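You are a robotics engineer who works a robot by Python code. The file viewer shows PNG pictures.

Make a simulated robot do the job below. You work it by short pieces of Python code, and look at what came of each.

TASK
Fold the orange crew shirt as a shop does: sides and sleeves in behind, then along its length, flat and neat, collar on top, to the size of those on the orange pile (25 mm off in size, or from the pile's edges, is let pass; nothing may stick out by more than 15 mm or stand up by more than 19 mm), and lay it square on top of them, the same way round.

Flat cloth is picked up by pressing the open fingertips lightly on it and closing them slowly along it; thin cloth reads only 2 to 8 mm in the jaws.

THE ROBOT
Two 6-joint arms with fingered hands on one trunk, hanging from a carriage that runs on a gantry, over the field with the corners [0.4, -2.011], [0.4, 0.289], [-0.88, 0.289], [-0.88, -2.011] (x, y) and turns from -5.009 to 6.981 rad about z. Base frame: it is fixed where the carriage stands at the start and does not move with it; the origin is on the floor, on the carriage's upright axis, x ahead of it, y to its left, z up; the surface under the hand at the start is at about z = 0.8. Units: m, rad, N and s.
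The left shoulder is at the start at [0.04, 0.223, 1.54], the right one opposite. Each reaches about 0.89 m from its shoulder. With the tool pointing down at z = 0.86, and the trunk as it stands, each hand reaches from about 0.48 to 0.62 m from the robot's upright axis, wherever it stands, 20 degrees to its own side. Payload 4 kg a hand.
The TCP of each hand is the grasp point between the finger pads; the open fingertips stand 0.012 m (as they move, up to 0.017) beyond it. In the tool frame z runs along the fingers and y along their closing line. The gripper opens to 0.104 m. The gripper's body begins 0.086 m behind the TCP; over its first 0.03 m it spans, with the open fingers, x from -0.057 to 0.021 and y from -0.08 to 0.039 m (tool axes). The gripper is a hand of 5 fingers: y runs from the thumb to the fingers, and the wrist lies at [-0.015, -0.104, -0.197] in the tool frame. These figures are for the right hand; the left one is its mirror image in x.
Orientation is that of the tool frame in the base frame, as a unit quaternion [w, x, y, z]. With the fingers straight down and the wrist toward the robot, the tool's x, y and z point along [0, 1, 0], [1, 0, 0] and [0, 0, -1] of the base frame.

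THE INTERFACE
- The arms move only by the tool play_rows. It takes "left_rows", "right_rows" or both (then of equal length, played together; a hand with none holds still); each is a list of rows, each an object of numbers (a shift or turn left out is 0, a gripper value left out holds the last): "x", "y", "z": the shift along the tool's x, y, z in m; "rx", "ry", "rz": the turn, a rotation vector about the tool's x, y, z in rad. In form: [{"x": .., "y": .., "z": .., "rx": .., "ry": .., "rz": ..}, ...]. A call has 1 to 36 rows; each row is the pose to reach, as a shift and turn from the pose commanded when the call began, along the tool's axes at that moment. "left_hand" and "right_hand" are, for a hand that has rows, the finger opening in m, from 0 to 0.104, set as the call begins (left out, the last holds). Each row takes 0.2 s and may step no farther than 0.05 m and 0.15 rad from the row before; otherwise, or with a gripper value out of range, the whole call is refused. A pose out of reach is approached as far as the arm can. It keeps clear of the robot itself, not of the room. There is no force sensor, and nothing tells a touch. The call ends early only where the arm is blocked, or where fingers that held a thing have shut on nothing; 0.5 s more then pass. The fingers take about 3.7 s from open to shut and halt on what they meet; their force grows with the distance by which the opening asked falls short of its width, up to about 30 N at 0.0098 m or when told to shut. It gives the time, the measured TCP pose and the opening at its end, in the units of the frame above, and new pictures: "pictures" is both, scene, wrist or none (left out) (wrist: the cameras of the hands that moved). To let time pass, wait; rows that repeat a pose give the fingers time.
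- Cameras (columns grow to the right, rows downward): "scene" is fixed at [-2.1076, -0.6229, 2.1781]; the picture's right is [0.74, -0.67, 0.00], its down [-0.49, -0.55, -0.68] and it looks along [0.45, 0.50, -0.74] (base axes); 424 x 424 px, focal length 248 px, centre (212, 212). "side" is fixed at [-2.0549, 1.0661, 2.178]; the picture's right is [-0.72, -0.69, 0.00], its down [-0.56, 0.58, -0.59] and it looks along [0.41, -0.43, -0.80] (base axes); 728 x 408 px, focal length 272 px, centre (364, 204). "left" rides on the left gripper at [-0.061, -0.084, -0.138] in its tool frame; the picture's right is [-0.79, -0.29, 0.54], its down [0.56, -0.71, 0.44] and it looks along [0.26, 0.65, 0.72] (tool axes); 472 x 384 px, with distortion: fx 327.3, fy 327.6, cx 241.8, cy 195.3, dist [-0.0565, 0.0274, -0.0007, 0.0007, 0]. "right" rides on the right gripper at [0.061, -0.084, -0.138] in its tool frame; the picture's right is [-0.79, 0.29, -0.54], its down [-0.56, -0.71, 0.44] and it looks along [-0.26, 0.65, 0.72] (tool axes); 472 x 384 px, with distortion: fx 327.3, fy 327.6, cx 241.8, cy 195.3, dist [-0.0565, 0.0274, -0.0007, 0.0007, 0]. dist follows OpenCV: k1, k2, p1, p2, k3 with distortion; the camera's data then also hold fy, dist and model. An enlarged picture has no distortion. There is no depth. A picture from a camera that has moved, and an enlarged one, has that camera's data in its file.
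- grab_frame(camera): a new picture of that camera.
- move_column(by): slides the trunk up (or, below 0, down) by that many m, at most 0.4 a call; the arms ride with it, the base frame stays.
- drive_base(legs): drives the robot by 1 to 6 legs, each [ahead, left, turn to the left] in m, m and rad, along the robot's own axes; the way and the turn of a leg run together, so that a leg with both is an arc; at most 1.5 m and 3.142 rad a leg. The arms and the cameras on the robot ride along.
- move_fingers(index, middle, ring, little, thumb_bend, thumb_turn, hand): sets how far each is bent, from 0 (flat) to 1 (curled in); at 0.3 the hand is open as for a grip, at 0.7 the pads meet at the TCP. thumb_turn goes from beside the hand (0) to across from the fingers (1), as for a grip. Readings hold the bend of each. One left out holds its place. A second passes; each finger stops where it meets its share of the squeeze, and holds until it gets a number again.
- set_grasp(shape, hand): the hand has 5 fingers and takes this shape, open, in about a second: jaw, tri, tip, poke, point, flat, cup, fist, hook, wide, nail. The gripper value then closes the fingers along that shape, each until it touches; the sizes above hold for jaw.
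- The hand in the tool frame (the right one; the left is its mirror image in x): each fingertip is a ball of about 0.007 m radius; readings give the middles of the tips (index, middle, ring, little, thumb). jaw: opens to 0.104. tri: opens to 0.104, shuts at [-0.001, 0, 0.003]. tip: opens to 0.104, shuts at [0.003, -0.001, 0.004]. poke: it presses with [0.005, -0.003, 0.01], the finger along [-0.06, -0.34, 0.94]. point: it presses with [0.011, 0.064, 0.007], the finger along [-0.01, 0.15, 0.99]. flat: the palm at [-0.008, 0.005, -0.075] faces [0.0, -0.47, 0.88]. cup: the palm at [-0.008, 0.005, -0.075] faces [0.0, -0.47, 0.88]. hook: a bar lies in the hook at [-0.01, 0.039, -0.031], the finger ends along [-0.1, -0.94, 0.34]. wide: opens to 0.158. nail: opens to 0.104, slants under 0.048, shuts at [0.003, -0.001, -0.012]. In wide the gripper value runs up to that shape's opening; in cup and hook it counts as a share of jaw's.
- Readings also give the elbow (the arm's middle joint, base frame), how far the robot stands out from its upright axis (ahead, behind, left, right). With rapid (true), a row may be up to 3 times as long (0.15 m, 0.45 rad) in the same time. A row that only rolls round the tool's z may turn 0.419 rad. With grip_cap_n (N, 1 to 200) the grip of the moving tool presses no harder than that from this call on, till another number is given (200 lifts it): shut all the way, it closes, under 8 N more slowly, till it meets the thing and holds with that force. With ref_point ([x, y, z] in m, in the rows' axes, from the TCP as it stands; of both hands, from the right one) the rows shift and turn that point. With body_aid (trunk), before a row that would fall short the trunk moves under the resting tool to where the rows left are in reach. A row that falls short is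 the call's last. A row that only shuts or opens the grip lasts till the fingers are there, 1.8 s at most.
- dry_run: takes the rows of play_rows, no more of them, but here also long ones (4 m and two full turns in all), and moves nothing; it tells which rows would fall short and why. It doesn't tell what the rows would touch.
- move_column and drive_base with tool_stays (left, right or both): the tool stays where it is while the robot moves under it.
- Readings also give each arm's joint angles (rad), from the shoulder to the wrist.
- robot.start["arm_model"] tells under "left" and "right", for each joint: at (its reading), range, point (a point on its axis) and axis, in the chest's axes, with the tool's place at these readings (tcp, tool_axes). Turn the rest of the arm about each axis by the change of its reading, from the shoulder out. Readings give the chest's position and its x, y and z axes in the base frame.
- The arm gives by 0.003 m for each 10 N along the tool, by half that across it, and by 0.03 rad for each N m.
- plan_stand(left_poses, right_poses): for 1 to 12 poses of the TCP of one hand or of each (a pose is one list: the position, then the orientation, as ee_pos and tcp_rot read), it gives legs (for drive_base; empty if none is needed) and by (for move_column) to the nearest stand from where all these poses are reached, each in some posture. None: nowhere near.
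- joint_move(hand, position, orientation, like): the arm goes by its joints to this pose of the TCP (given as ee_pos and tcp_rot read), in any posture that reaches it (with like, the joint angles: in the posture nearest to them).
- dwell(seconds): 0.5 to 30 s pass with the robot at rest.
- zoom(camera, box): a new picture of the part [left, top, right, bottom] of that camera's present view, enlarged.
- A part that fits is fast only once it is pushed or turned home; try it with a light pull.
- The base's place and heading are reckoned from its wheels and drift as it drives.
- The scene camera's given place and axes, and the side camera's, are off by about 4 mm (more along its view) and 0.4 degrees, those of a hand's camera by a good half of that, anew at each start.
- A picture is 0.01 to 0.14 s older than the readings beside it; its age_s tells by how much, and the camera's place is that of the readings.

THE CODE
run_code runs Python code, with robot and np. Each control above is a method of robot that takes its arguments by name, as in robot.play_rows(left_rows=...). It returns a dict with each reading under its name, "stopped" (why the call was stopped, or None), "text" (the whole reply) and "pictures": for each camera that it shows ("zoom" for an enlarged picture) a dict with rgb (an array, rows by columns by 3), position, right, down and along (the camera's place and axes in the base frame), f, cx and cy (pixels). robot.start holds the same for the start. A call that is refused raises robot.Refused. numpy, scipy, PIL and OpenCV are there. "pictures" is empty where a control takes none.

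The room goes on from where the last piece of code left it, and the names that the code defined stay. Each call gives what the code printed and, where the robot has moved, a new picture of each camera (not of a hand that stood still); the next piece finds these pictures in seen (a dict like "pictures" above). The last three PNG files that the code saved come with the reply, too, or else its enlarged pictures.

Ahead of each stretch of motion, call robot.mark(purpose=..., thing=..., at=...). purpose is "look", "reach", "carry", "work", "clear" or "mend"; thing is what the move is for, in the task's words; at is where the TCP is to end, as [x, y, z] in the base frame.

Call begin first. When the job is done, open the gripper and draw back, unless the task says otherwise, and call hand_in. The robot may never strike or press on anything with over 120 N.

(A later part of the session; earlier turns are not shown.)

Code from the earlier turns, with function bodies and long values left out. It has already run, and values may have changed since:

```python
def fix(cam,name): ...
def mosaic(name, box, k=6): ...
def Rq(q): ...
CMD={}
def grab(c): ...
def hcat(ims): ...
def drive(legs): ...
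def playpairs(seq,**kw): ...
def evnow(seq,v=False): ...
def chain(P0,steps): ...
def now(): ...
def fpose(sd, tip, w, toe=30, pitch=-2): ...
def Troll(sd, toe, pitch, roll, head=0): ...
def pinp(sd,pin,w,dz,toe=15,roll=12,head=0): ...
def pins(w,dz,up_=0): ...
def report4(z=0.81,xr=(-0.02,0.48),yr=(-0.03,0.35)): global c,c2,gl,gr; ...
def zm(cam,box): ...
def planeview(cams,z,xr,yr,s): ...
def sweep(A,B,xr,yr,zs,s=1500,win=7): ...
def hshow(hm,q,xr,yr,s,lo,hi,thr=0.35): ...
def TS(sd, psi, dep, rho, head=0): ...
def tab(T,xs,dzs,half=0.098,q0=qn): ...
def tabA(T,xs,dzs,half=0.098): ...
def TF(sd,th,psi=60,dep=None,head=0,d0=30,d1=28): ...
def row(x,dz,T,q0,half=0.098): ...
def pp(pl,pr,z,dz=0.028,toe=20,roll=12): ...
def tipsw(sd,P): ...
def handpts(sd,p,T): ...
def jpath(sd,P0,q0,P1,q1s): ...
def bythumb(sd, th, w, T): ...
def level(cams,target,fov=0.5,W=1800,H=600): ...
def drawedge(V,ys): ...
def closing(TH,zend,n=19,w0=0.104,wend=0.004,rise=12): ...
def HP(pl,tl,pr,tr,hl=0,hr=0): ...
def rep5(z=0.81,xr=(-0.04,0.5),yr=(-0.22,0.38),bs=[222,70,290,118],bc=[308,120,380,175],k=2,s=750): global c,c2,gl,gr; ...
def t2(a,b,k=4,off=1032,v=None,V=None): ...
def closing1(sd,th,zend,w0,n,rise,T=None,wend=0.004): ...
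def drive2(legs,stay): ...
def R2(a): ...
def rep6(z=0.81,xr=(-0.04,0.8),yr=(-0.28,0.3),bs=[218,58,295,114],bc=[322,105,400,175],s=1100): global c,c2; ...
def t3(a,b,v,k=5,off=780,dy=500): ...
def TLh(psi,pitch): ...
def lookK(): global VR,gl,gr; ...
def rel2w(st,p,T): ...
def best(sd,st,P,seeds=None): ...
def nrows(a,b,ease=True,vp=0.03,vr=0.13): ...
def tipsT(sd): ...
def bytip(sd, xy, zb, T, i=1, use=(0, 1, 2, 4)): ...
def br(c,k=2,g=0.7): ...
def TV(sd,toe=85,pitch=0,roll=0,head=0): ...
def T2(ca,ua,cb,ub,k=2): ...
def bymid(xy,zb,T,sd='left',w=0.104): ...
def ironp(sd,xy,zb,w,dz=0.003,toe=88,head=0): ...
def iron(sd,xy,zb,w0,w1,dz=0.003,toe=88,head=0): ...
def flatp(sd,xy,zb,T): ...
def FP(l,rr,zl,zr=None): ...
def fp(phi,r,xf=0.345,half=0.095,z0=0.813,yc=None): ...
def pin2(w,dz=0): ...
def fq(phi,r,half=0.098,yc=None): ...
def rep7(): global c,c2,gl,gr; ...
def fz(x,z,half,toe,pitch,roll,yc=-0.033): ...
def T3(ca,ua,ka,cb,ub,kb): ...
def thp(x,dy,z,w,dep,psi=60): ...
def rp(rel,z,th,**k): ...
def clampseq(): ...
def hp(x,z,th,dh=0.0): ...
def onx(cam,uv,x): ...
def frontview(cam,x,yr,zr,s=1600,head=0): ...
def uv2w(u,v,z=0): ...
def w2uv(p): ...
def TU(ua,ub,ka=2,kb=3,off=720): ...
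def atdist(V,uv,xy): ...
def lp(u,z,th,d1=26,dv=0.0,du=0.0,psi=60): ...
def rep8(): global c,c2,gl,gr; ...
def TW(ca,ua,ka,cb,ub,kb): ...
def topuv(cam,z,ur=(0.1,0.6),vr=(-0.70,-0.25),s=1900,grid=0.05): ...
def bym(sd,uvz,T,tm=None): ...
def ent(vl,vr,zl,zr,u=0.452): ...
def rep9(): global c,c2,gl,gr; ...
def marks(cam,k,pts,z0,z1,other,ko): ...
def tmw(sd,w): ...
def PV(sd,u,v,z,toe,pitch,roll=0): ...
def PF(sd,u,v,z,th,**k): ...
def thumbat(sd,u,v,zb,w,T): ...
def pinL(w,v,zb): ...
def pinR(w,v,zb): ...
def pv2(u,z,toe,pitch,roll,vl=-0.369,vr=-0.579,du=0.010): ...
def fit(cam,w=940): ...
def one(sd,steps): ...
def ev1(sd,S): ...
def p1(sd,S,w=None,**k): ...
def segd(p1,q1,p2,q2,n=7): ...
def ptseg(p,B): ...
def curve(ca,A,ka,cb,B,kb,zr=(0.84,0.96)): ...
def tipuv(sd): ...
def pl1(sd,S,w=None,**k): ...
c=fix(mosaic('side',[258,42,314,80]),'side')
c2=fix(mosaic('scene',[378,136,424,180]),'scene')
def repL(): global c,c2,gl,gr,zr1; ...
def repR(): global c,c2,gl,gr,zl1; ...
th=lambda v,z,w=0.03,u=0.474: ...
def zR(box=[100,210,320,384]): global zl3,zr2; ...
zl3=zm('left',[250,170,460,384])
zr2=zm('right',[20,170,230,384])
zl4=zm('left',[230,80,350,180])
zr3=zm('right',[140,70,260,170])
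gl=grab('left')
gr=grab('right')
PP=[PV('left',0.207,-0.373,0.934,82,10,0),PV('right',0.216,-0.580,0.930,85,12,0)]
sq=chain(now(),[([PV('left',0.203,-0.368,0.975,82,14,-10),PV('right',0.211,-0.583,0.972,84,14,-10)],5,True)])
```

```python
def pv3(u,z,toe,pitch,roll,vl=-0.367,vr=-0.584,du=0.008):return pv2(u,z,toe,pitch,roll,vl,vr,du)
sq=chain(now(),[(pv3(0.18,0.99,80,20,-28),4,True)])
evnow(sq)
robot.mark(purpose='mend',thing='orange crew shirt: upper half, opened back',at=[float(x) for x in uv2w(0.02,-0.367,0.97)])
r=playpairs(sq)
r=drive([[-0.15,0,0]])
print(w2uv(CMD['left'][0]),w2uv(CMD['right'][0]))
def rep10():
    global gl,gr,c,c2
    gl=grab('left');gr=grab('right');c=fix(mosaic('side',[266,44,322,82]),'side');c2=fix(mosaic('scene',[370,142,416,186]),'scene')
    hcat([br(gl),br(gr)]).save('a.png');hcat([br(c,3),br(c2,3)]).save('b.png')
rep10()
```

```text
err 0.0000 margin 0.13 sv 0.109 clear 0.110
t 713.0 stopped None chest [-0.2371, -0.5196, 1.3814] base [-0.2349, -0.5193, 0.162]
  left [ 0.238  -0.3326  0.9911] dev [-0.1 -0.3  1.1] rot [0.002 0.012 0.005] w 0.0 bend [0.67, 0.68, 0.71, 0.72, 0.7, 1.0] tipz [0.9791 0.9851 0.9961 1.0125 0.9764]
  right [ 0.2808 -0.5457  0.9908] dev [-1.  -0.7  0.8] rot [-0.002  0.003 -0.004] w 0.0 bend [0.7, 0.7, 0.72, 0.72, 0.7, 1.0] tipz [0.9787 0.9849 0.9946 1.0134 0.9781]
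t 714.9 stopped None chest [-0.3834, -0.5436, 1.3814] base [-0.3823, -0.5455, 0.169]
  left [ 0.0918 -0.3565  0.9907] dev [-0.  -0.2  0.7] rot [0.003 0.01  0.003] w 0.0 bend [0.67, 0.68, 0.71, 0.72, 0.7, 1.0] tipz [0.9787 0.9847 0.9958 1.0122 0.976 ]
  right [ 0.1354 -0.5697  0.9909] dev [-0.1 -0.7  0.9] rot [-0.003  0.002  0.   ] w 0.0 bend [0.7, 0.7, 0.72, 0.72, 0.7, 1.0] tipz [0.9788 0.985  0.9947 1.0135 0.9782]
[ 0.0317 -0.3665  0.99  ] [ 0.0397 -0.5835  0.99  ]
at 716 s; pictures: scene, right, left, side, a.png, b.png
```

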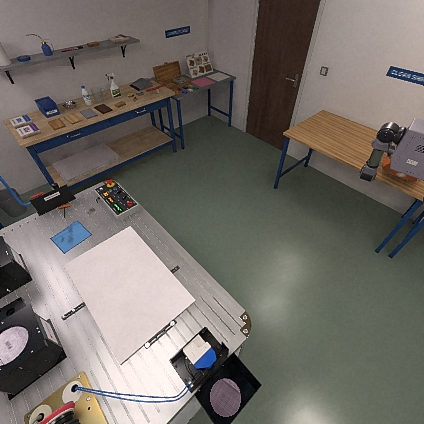

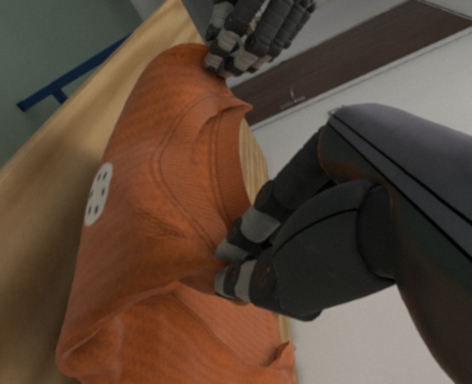

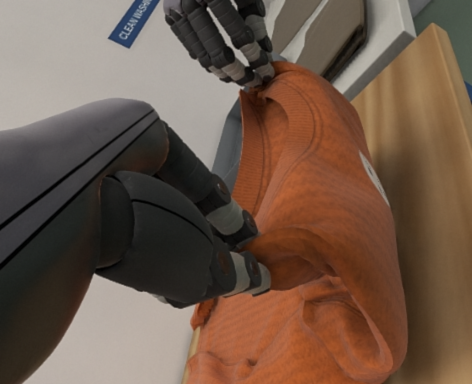

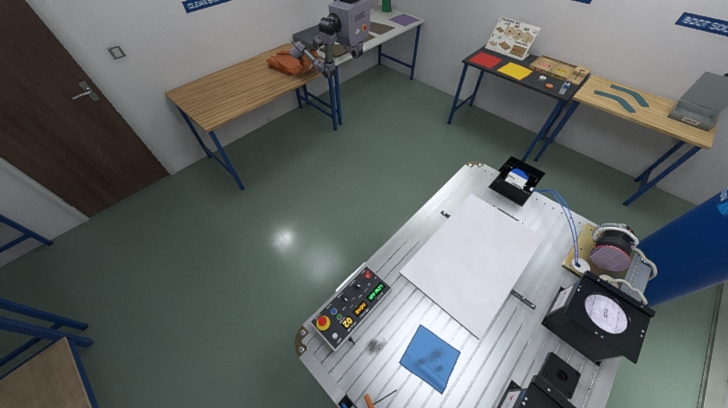

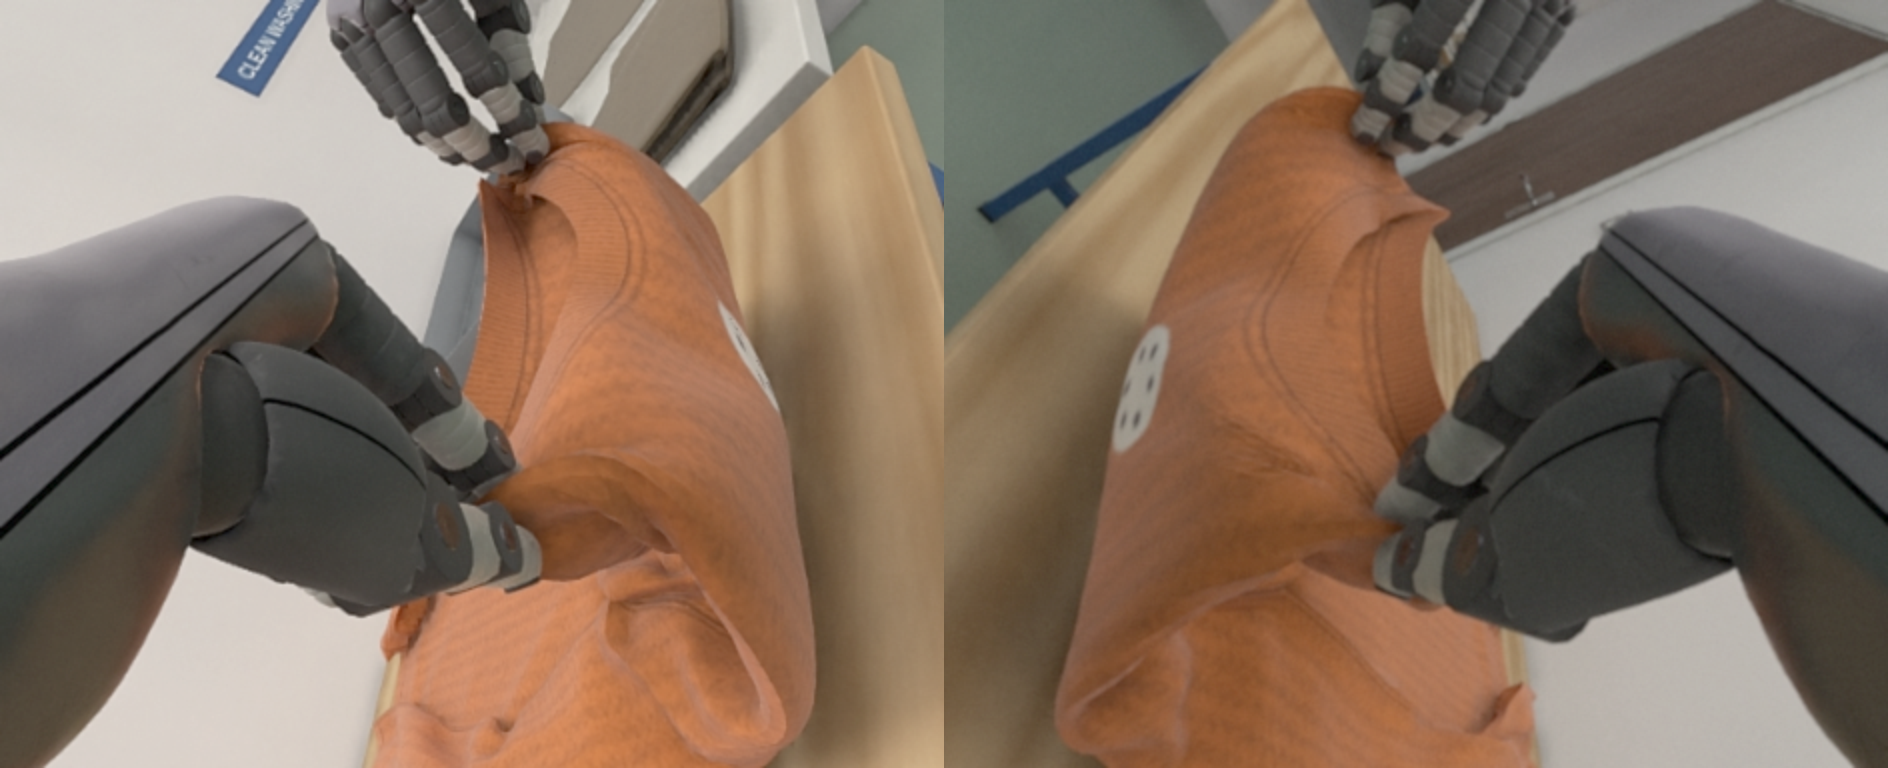

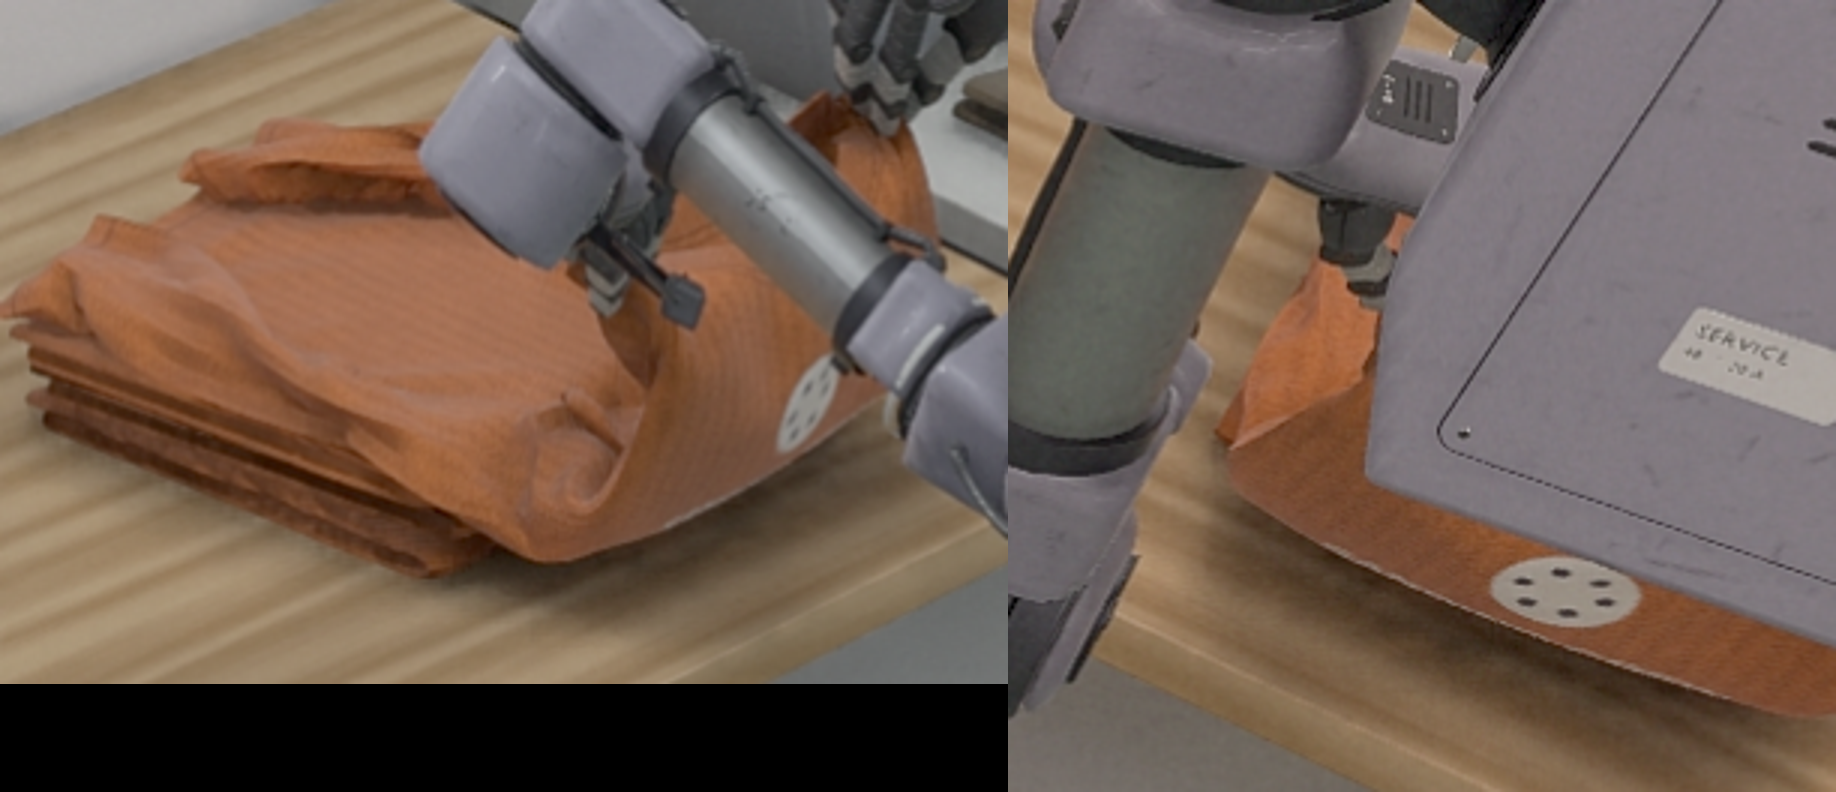

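```python
sq=chain(now(),[(pv3(0.005,0.95,78,26,-28),3,False),(pv3(0.000,0.905,78,26,-25),3,True)])
sq2=chain(list(sq[-1]),[(pv3(0.03,0.868,80,20,-15),3,False),(pv3(0.058,0.848,82,14,-6),3,True)])
evnow(sq);evnow(sq+sq2)
```

```text
err 0.0000 margin 0.15 sv 0.107 clear 0.117
err 0.0000 margin 0.15 sv 0.105 clear 0.111
at 716 s; pictures: none, as the robot has not moved
```

```python
robot.mark(purpose='mend',thing='orange crew shirt: upper half, set on the table',at=[float(x) for x in sq2[-1][0][0]])
r=playpairs(sq);rep10()
```

```text
t 717.3 stopped None chest [-0.384, -0.5436, 1.3814] base [-0.3827, -0.5455, 0.169]
  left [ 0.0589 -0.3621  0.9057] dev [-1.7 -0.1  0.7] rot [-0.002  0.012  0.007] w 0.0 bend [0.67, 0.68, 0.71, 0.72, 0.7, 1.0] tipz [0.8948 0.8998 0.9092 0.9243 0.8901]
  right [ 0.1032 -0.5755  0.9057] dev [-1.1 -0.8  0.7] rot [-0.003  0.002 -0.002] w 0.0 bend [0.7, 0.7, 0.72, 0.72, 0.7, 1.0] tipz [0.8944 0.8997 0.9079 0.9256 0.8913]
at 717 s; pictures: scene, right, left, side, a.png, b.png
```

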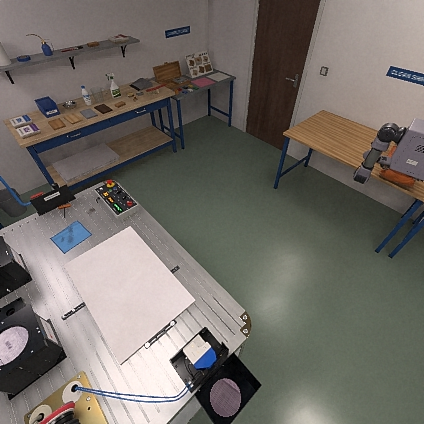

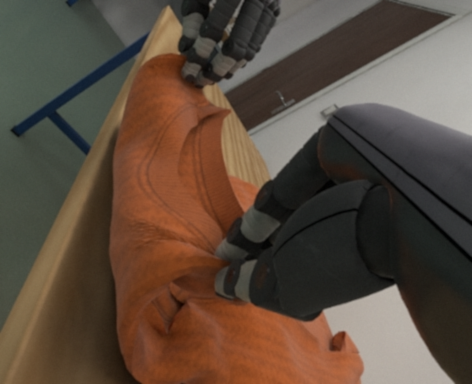

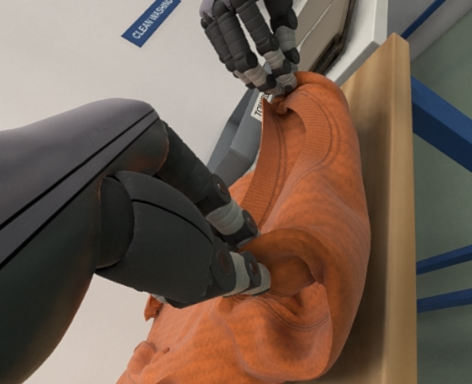

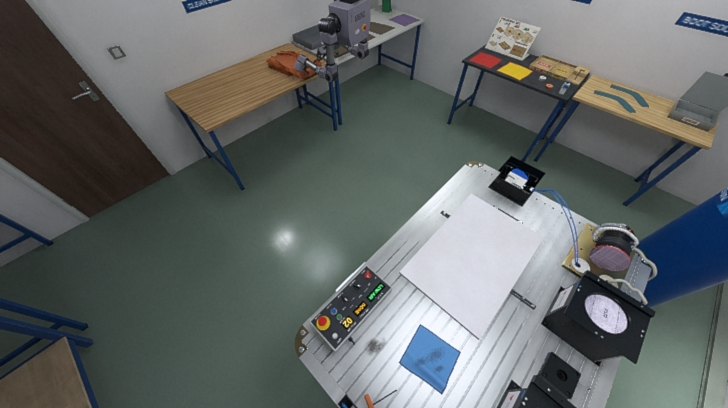

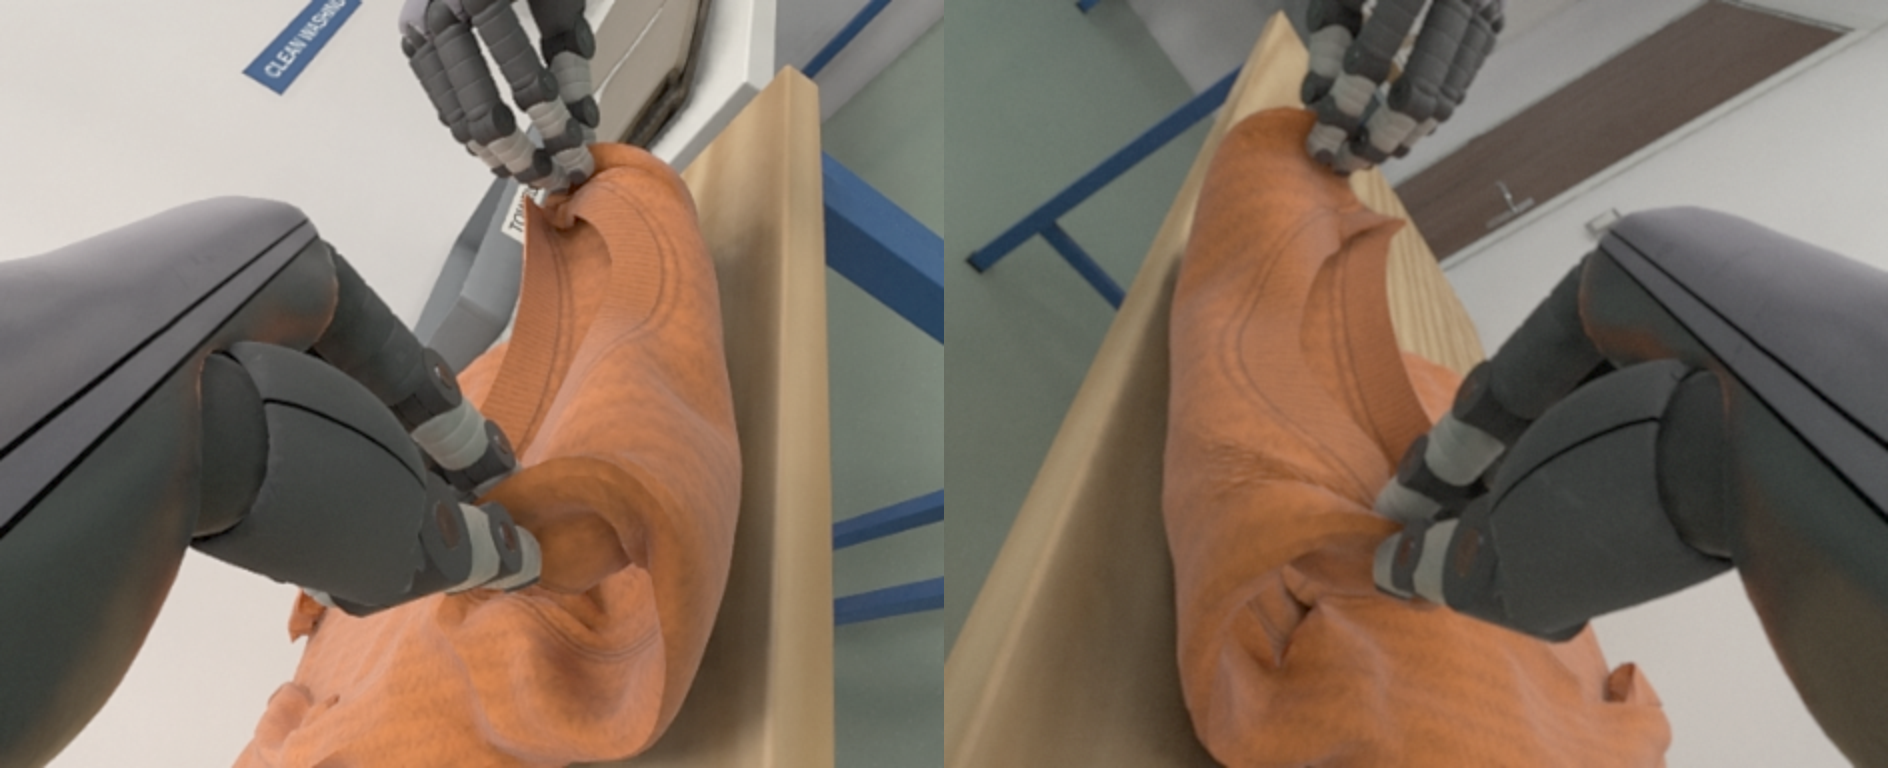

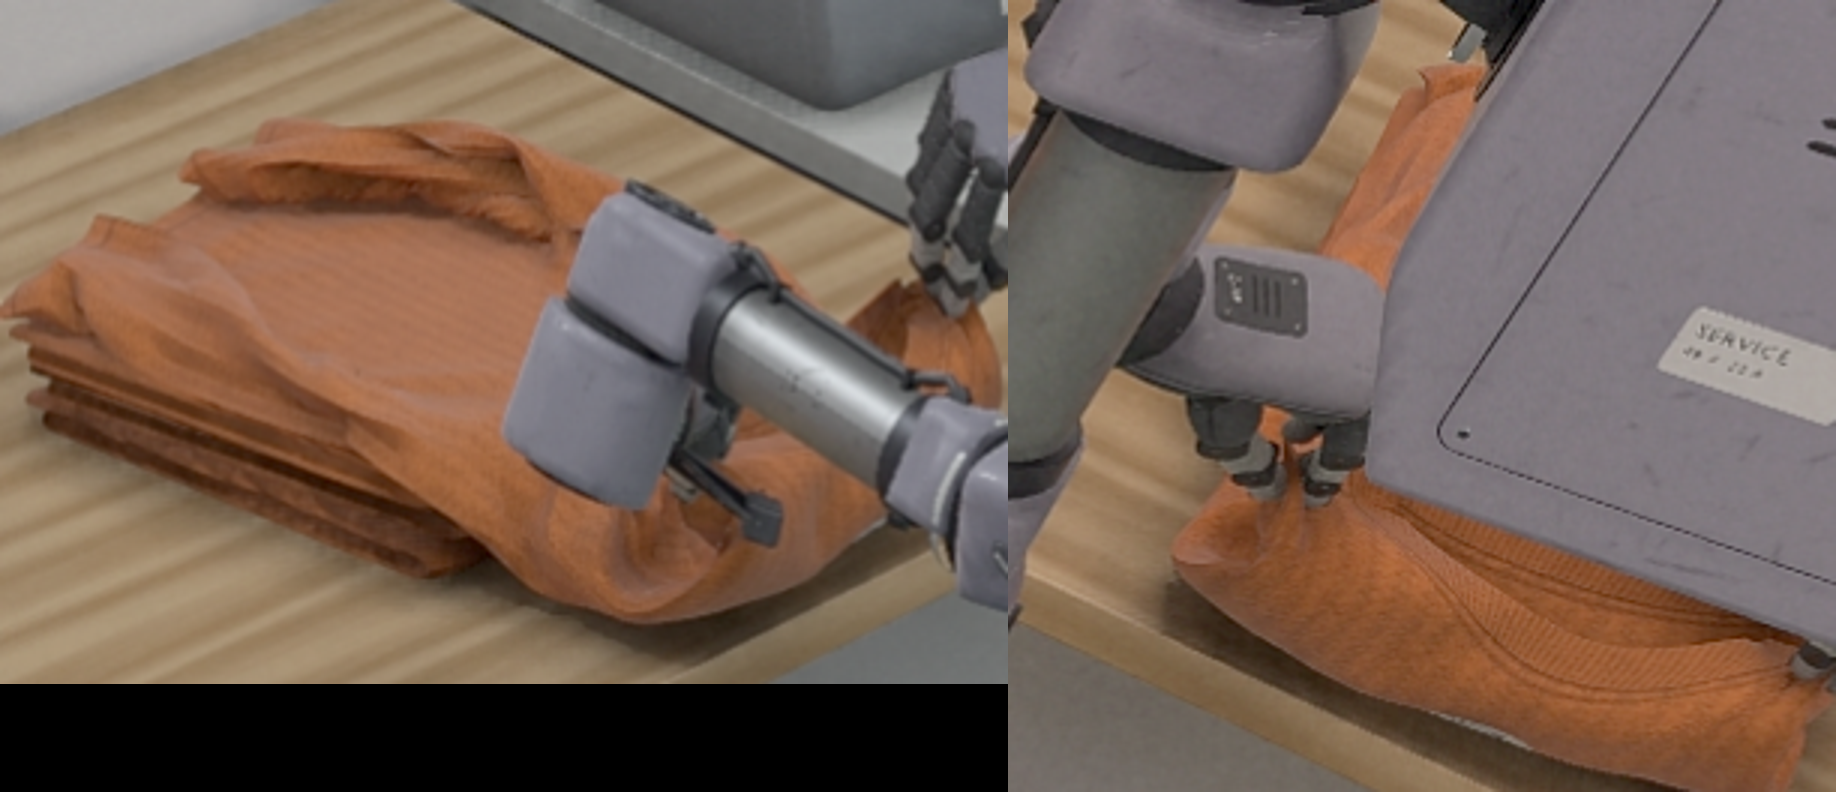

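```python
sq2=chain(now(),[(pv3(0.025,0.878,80,20,-15),3,False),(pv3(0.056,0.860,82,14,-6),3,True)])
evnow(sq2)
r=playpairs(sq2);rep10()
```

```text
err 0.0000 margin 0.18 sv 0.111 clear 0.111
t 719.1 stopped None chest [-0.3841, -0.5438, 1.3814] base [-0.3827, -0.5455, 0.169]
  left [ 0.1131 -0.353   0.8602] dev [-2.7 -0.3  0.2] rot [-0.001  0.008  0.007] w 0.0 bend [0.67, 0.68, 0.71, 0.72, 0.7, 1.0] tipz [0.8491 0.8495 0.8541 0.8685 0.8458]
  right [ 0.1584 -0.5667  0.8606] dev [-1.1 -1.3  0.6] rot [-0.001  0.004  0.003] w 0.0 bend [0.7, 0.7, 0.72, 0.72, 0.7, 1.0] tipz [0.8498 0.8499 0.8553 0.8699 0.8472]
at 719 s; pictures: scene, right, left, side, a.png, b.png
```

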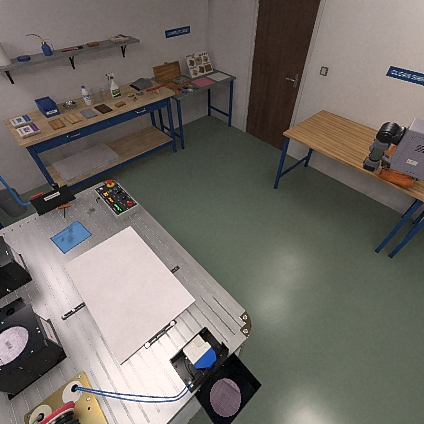

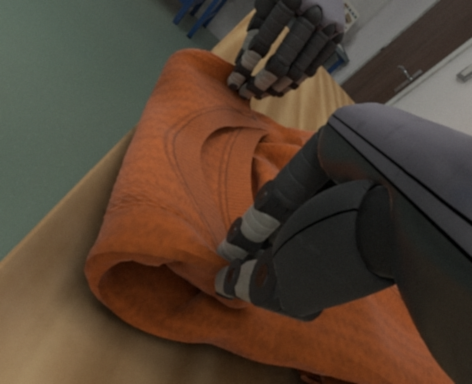

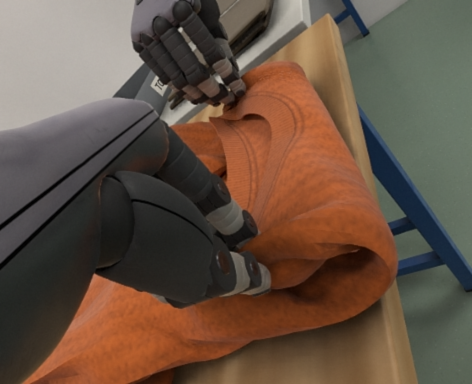

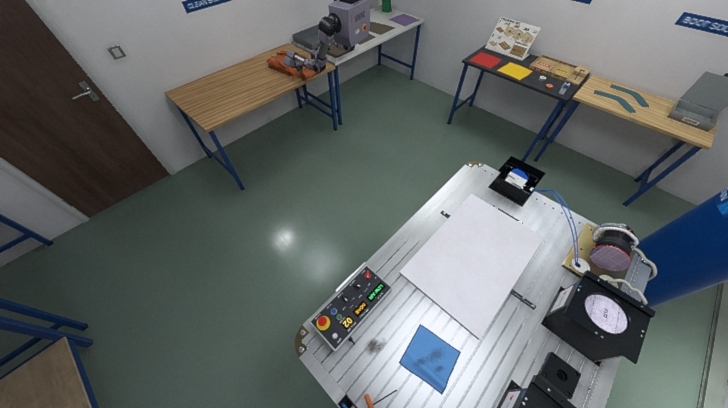

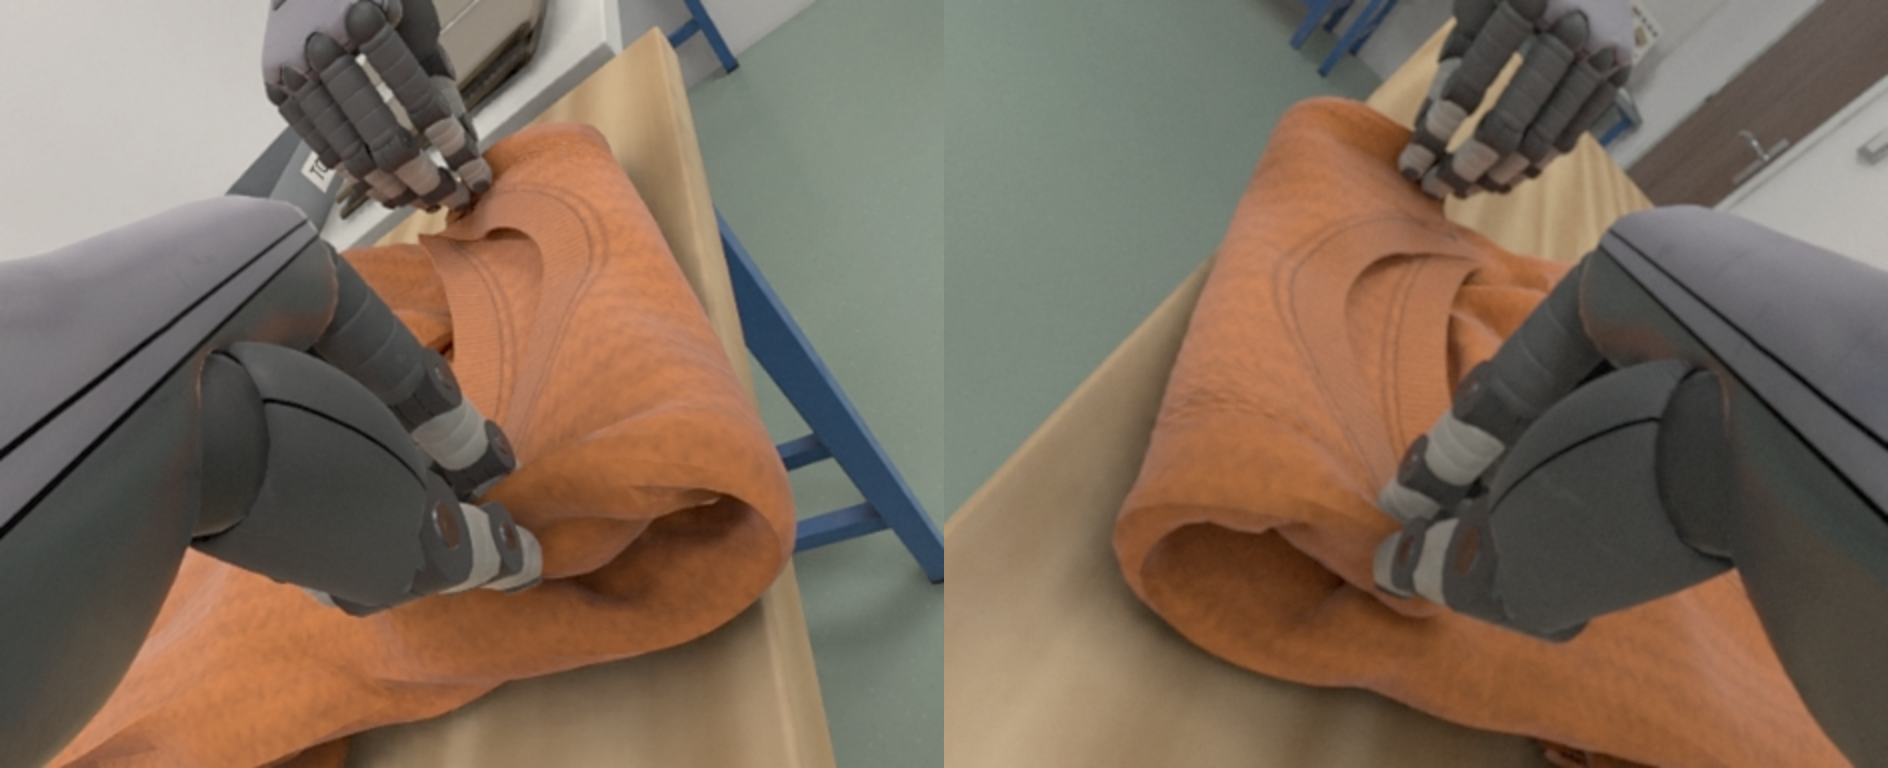

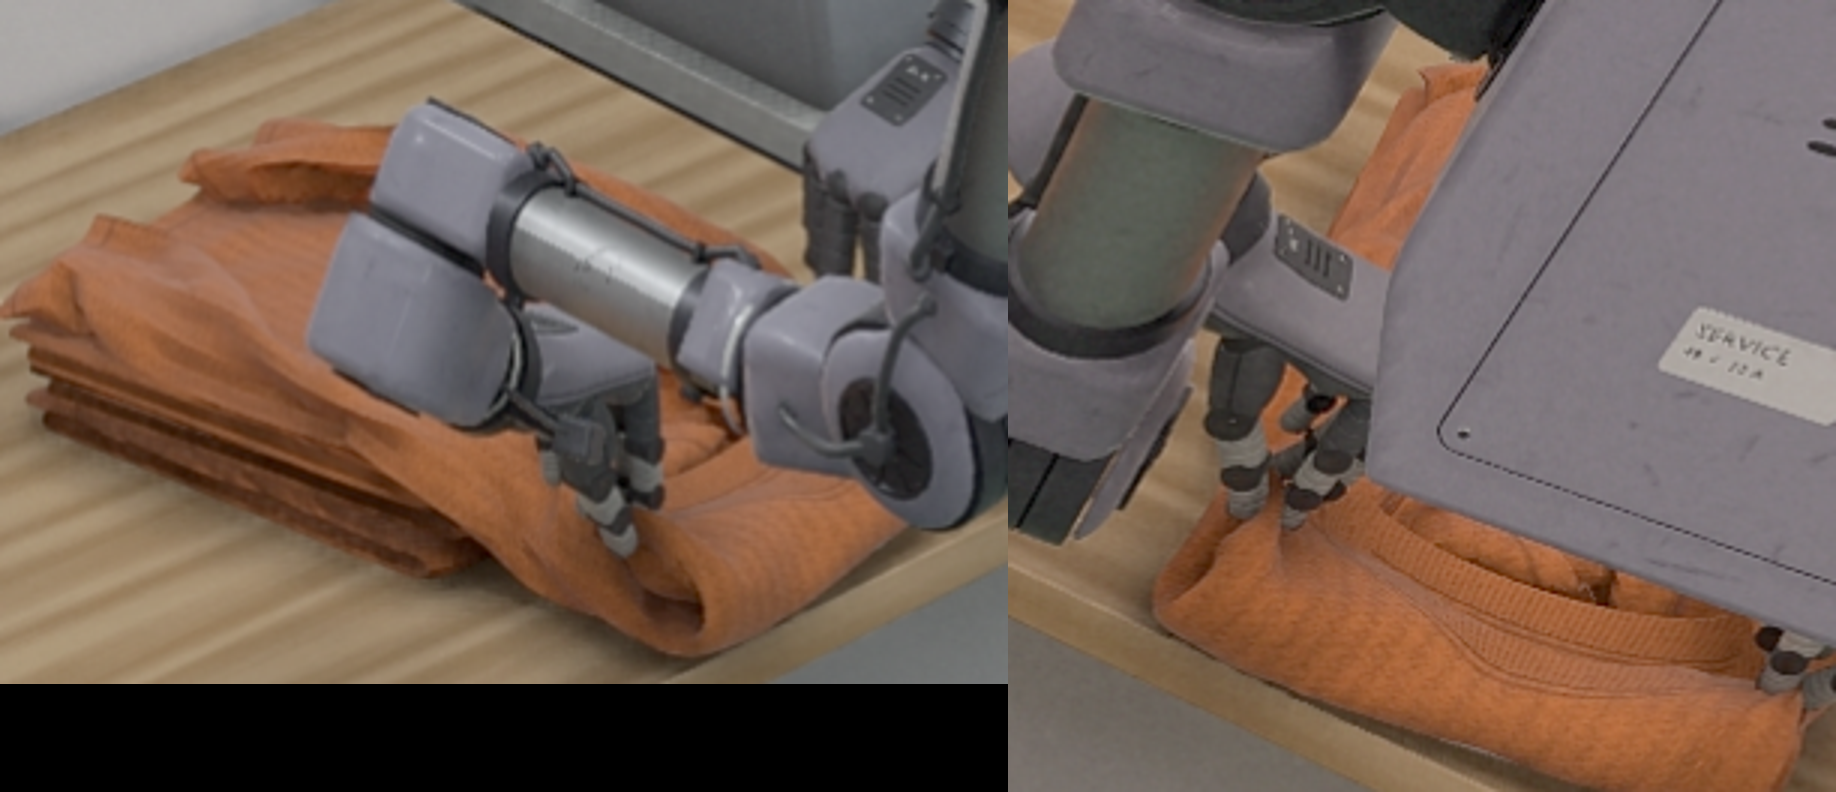

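```python
sq=chain(now(),[(pv3(0.072,0.860,82,12,-4,vl=-0.365,vr=-0.586),2,True)])
r=playpairs(sq)
up_=chain(now(),[(pv3(0.072,0.89,82,12,-4,vl=-0.363,vr=-0.588),2,False),(pv3(0.075,0.99,84,12,-2,vl=-0.35,vr=-0.605),4,True)])
evnow(up_)
robot.mark(purpose='clear',thing='orange crew shirt: shoulders',at=[float(x) for x in up_[-1][0][0]])
r=playpairs([tuple(now())]*3+up_,lh=0.028,rh=0.028)
rep10()
```

```text
t 720.3 stopped None chest [-0.3841, -0.5438, 1.3813] base [-0.3827, -0.5455, 0.169]
  left [ 0.129  -0.3484  0.8605] dev [-2.3 -0.3  0.5] rot [-0.002  0.011  0.006] w 0.0 bend [0.67, 0.68, 0.71, 0.72, 0.7, 1.0] tipz [0.8494 0.8492 0.8535 0.8674 0.8464]
  right [ 0.1741 -0.5656  0.8612] dev [-1.5 -0.8  1.2] rot [0.002 0.003 0.002] w 0.0 bend [0.7, 0.7, 0.72, 0.72, 0.7, 1.0] tipz [0.8504 0.85   0.8551 0.8693 0.848 ]
err 0.0000 margin 0.20 sv 0.106 clear 0.116
t 723.4 stopped None chest [-0.3841, -0.5438, 1.3813] base [-0.3827, -0.5456, 0.169]
  left [ 0.1308 -0.3333  0.9903] dev [-0.9 -0.5  0.3] rot [0.001 0.009 0.005] w 0.0299 bend [0.59, 0.59, 0.59, 0.59, 0.58, 1.0] tipz [0.9832 0.9833 0.9888 1.0003 0.9754]
  right [ 0.1807 -0.5843  0.991 ] dev [-1.  -1.3  1. ] rot [-0.004  0.005 -0.005] w 0.0294 bend [0.59, 0.59, 0.59, 0.59, 0.58, 1.0] tipz [0.9837 0.9847 0.9875 1.0023 0.9773]
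at 723 s; pictures: scene, right, left, side, a.png, b.png
```

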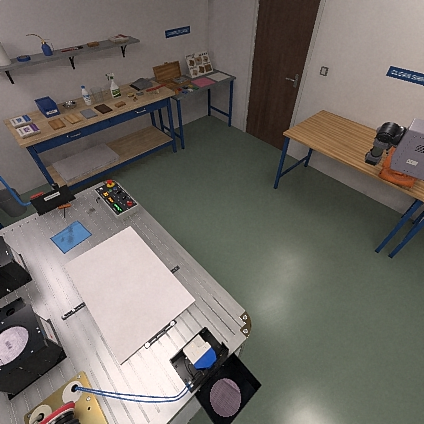

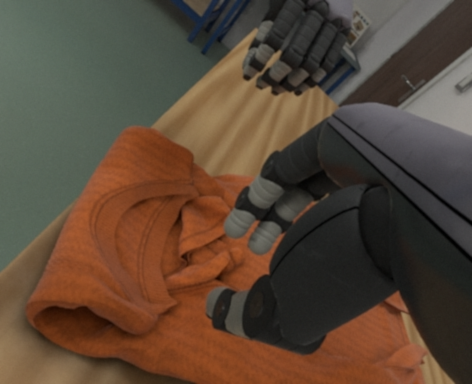

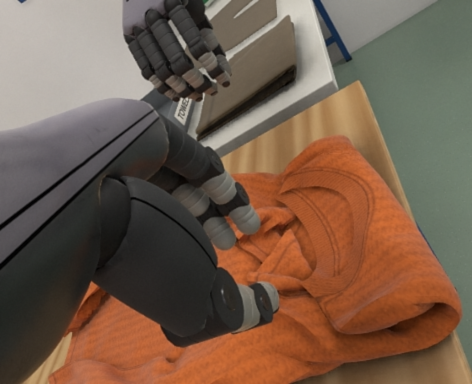

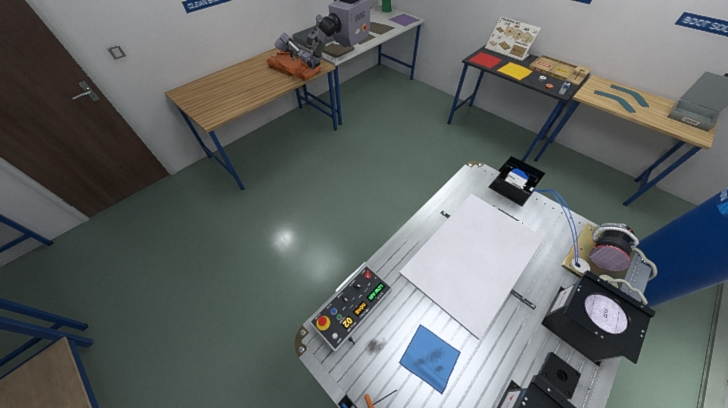

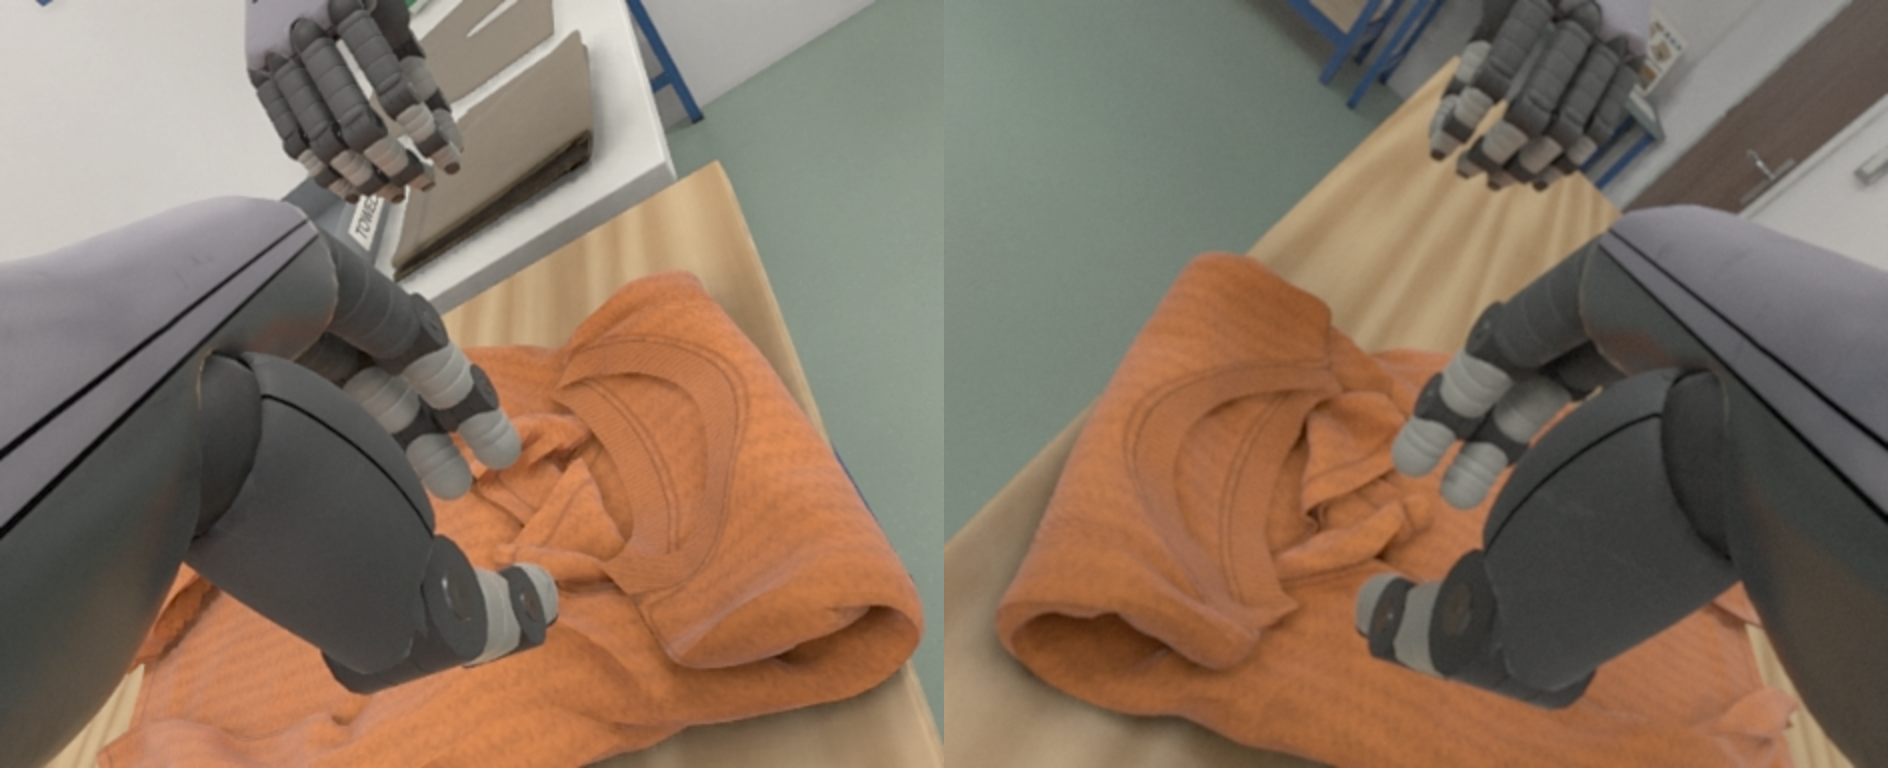

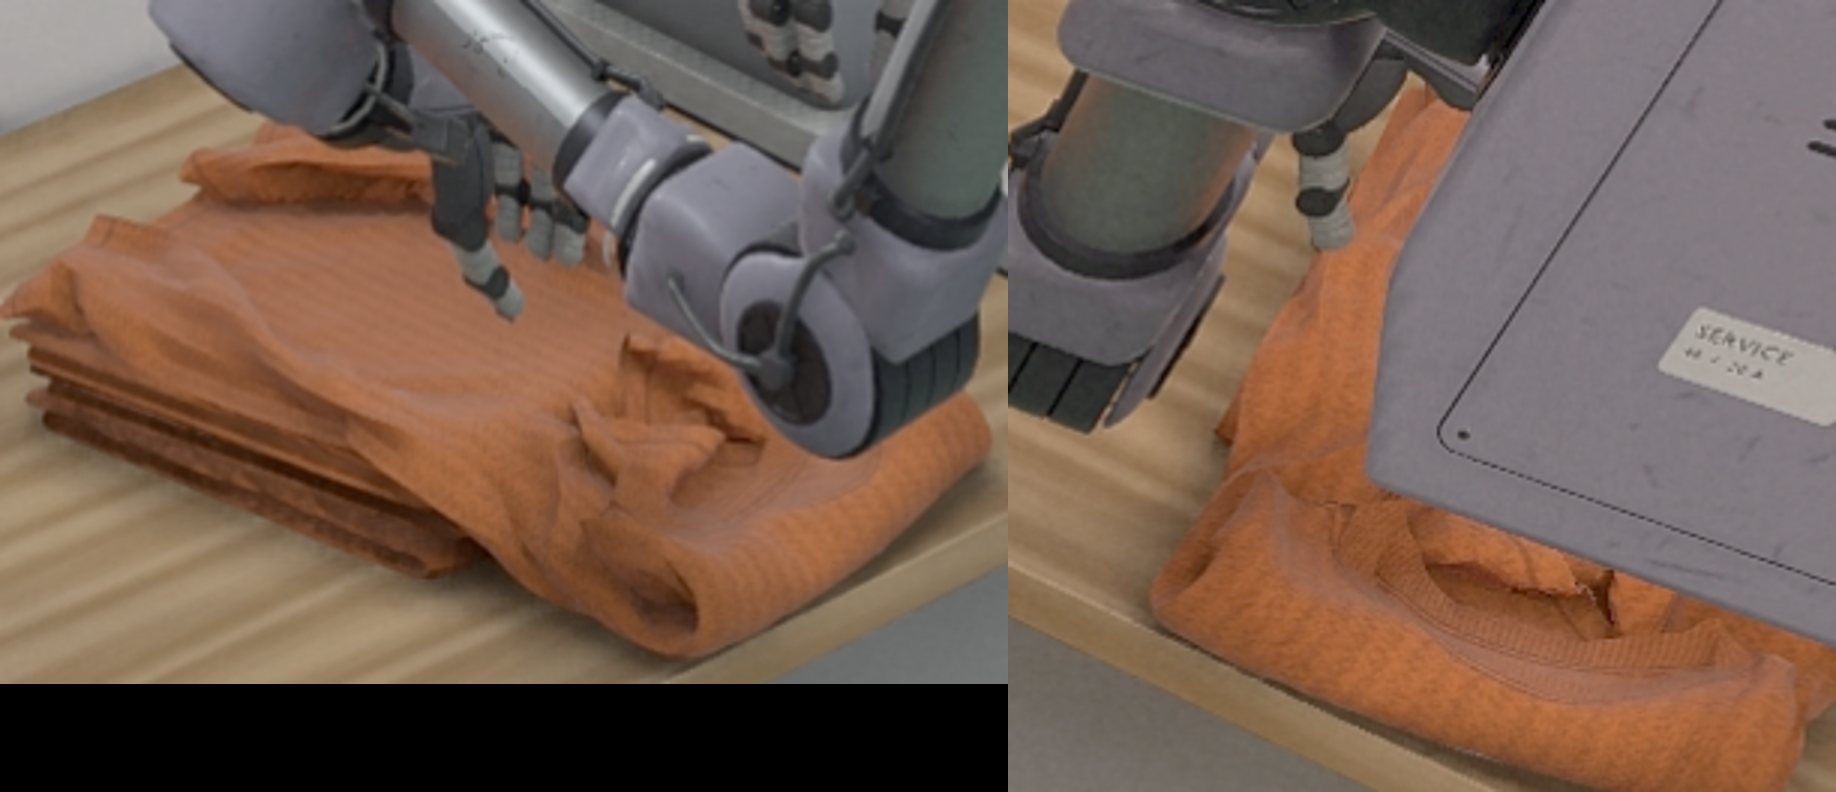

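```python
GLa,GRa=gl,gr
robot.mark(purpose='mend',thing='orange crew shirt: right flap',at=[float(x) for x in uv2w(0.29,-0.605,0.99)])
r=drive([[0.21,0,0]])
print(w2uv(CMD['left'][0]),w2uv(CMD['right'][0]))
rep10()
hcat([topuv(gl,0.868,ur=(0.0,0.50),vr=(-0.70,-0.26),s=2000),topuv(gr,0.868,ur=(0.0,0.50),vr=(-0.70,-0.26),s=2000)]).save('c.png')
```

```text
t 724.9 stopped None chest [-0.1733, -0.509, 1.3813] base [-0.1781, -0.5101, 0.164]
  left [ 0.3426 -0.2982  0.9915] dev [ 0.1 -0.2  1.5] rot [0.001 0.007 0.006] w 0.0299 bend [0.59, 0.59, 0.59, 0.59, 0.58, 1.0] tipz [0.9844 0.9846 0.9901 1.0016 0.9766]
  right [ 0.3924 -0.5493  0.9918] dev [-0.1 -1.1  1.8] rot [-0.004  0.003 -0.003] w 0.0294 bend [0.59, 0.59, 0.59, 0.59, 0.58, 1.0] tipz [0.9844 0.9855 0.9883 1.0032 0.9781]
[ 0.2887 -0.3505  0.99  ] [ 0.2967 -0.6055  0.99  ]
at 725 s; pictures: scene, right, left, side, a.png, b.png, c.png
```

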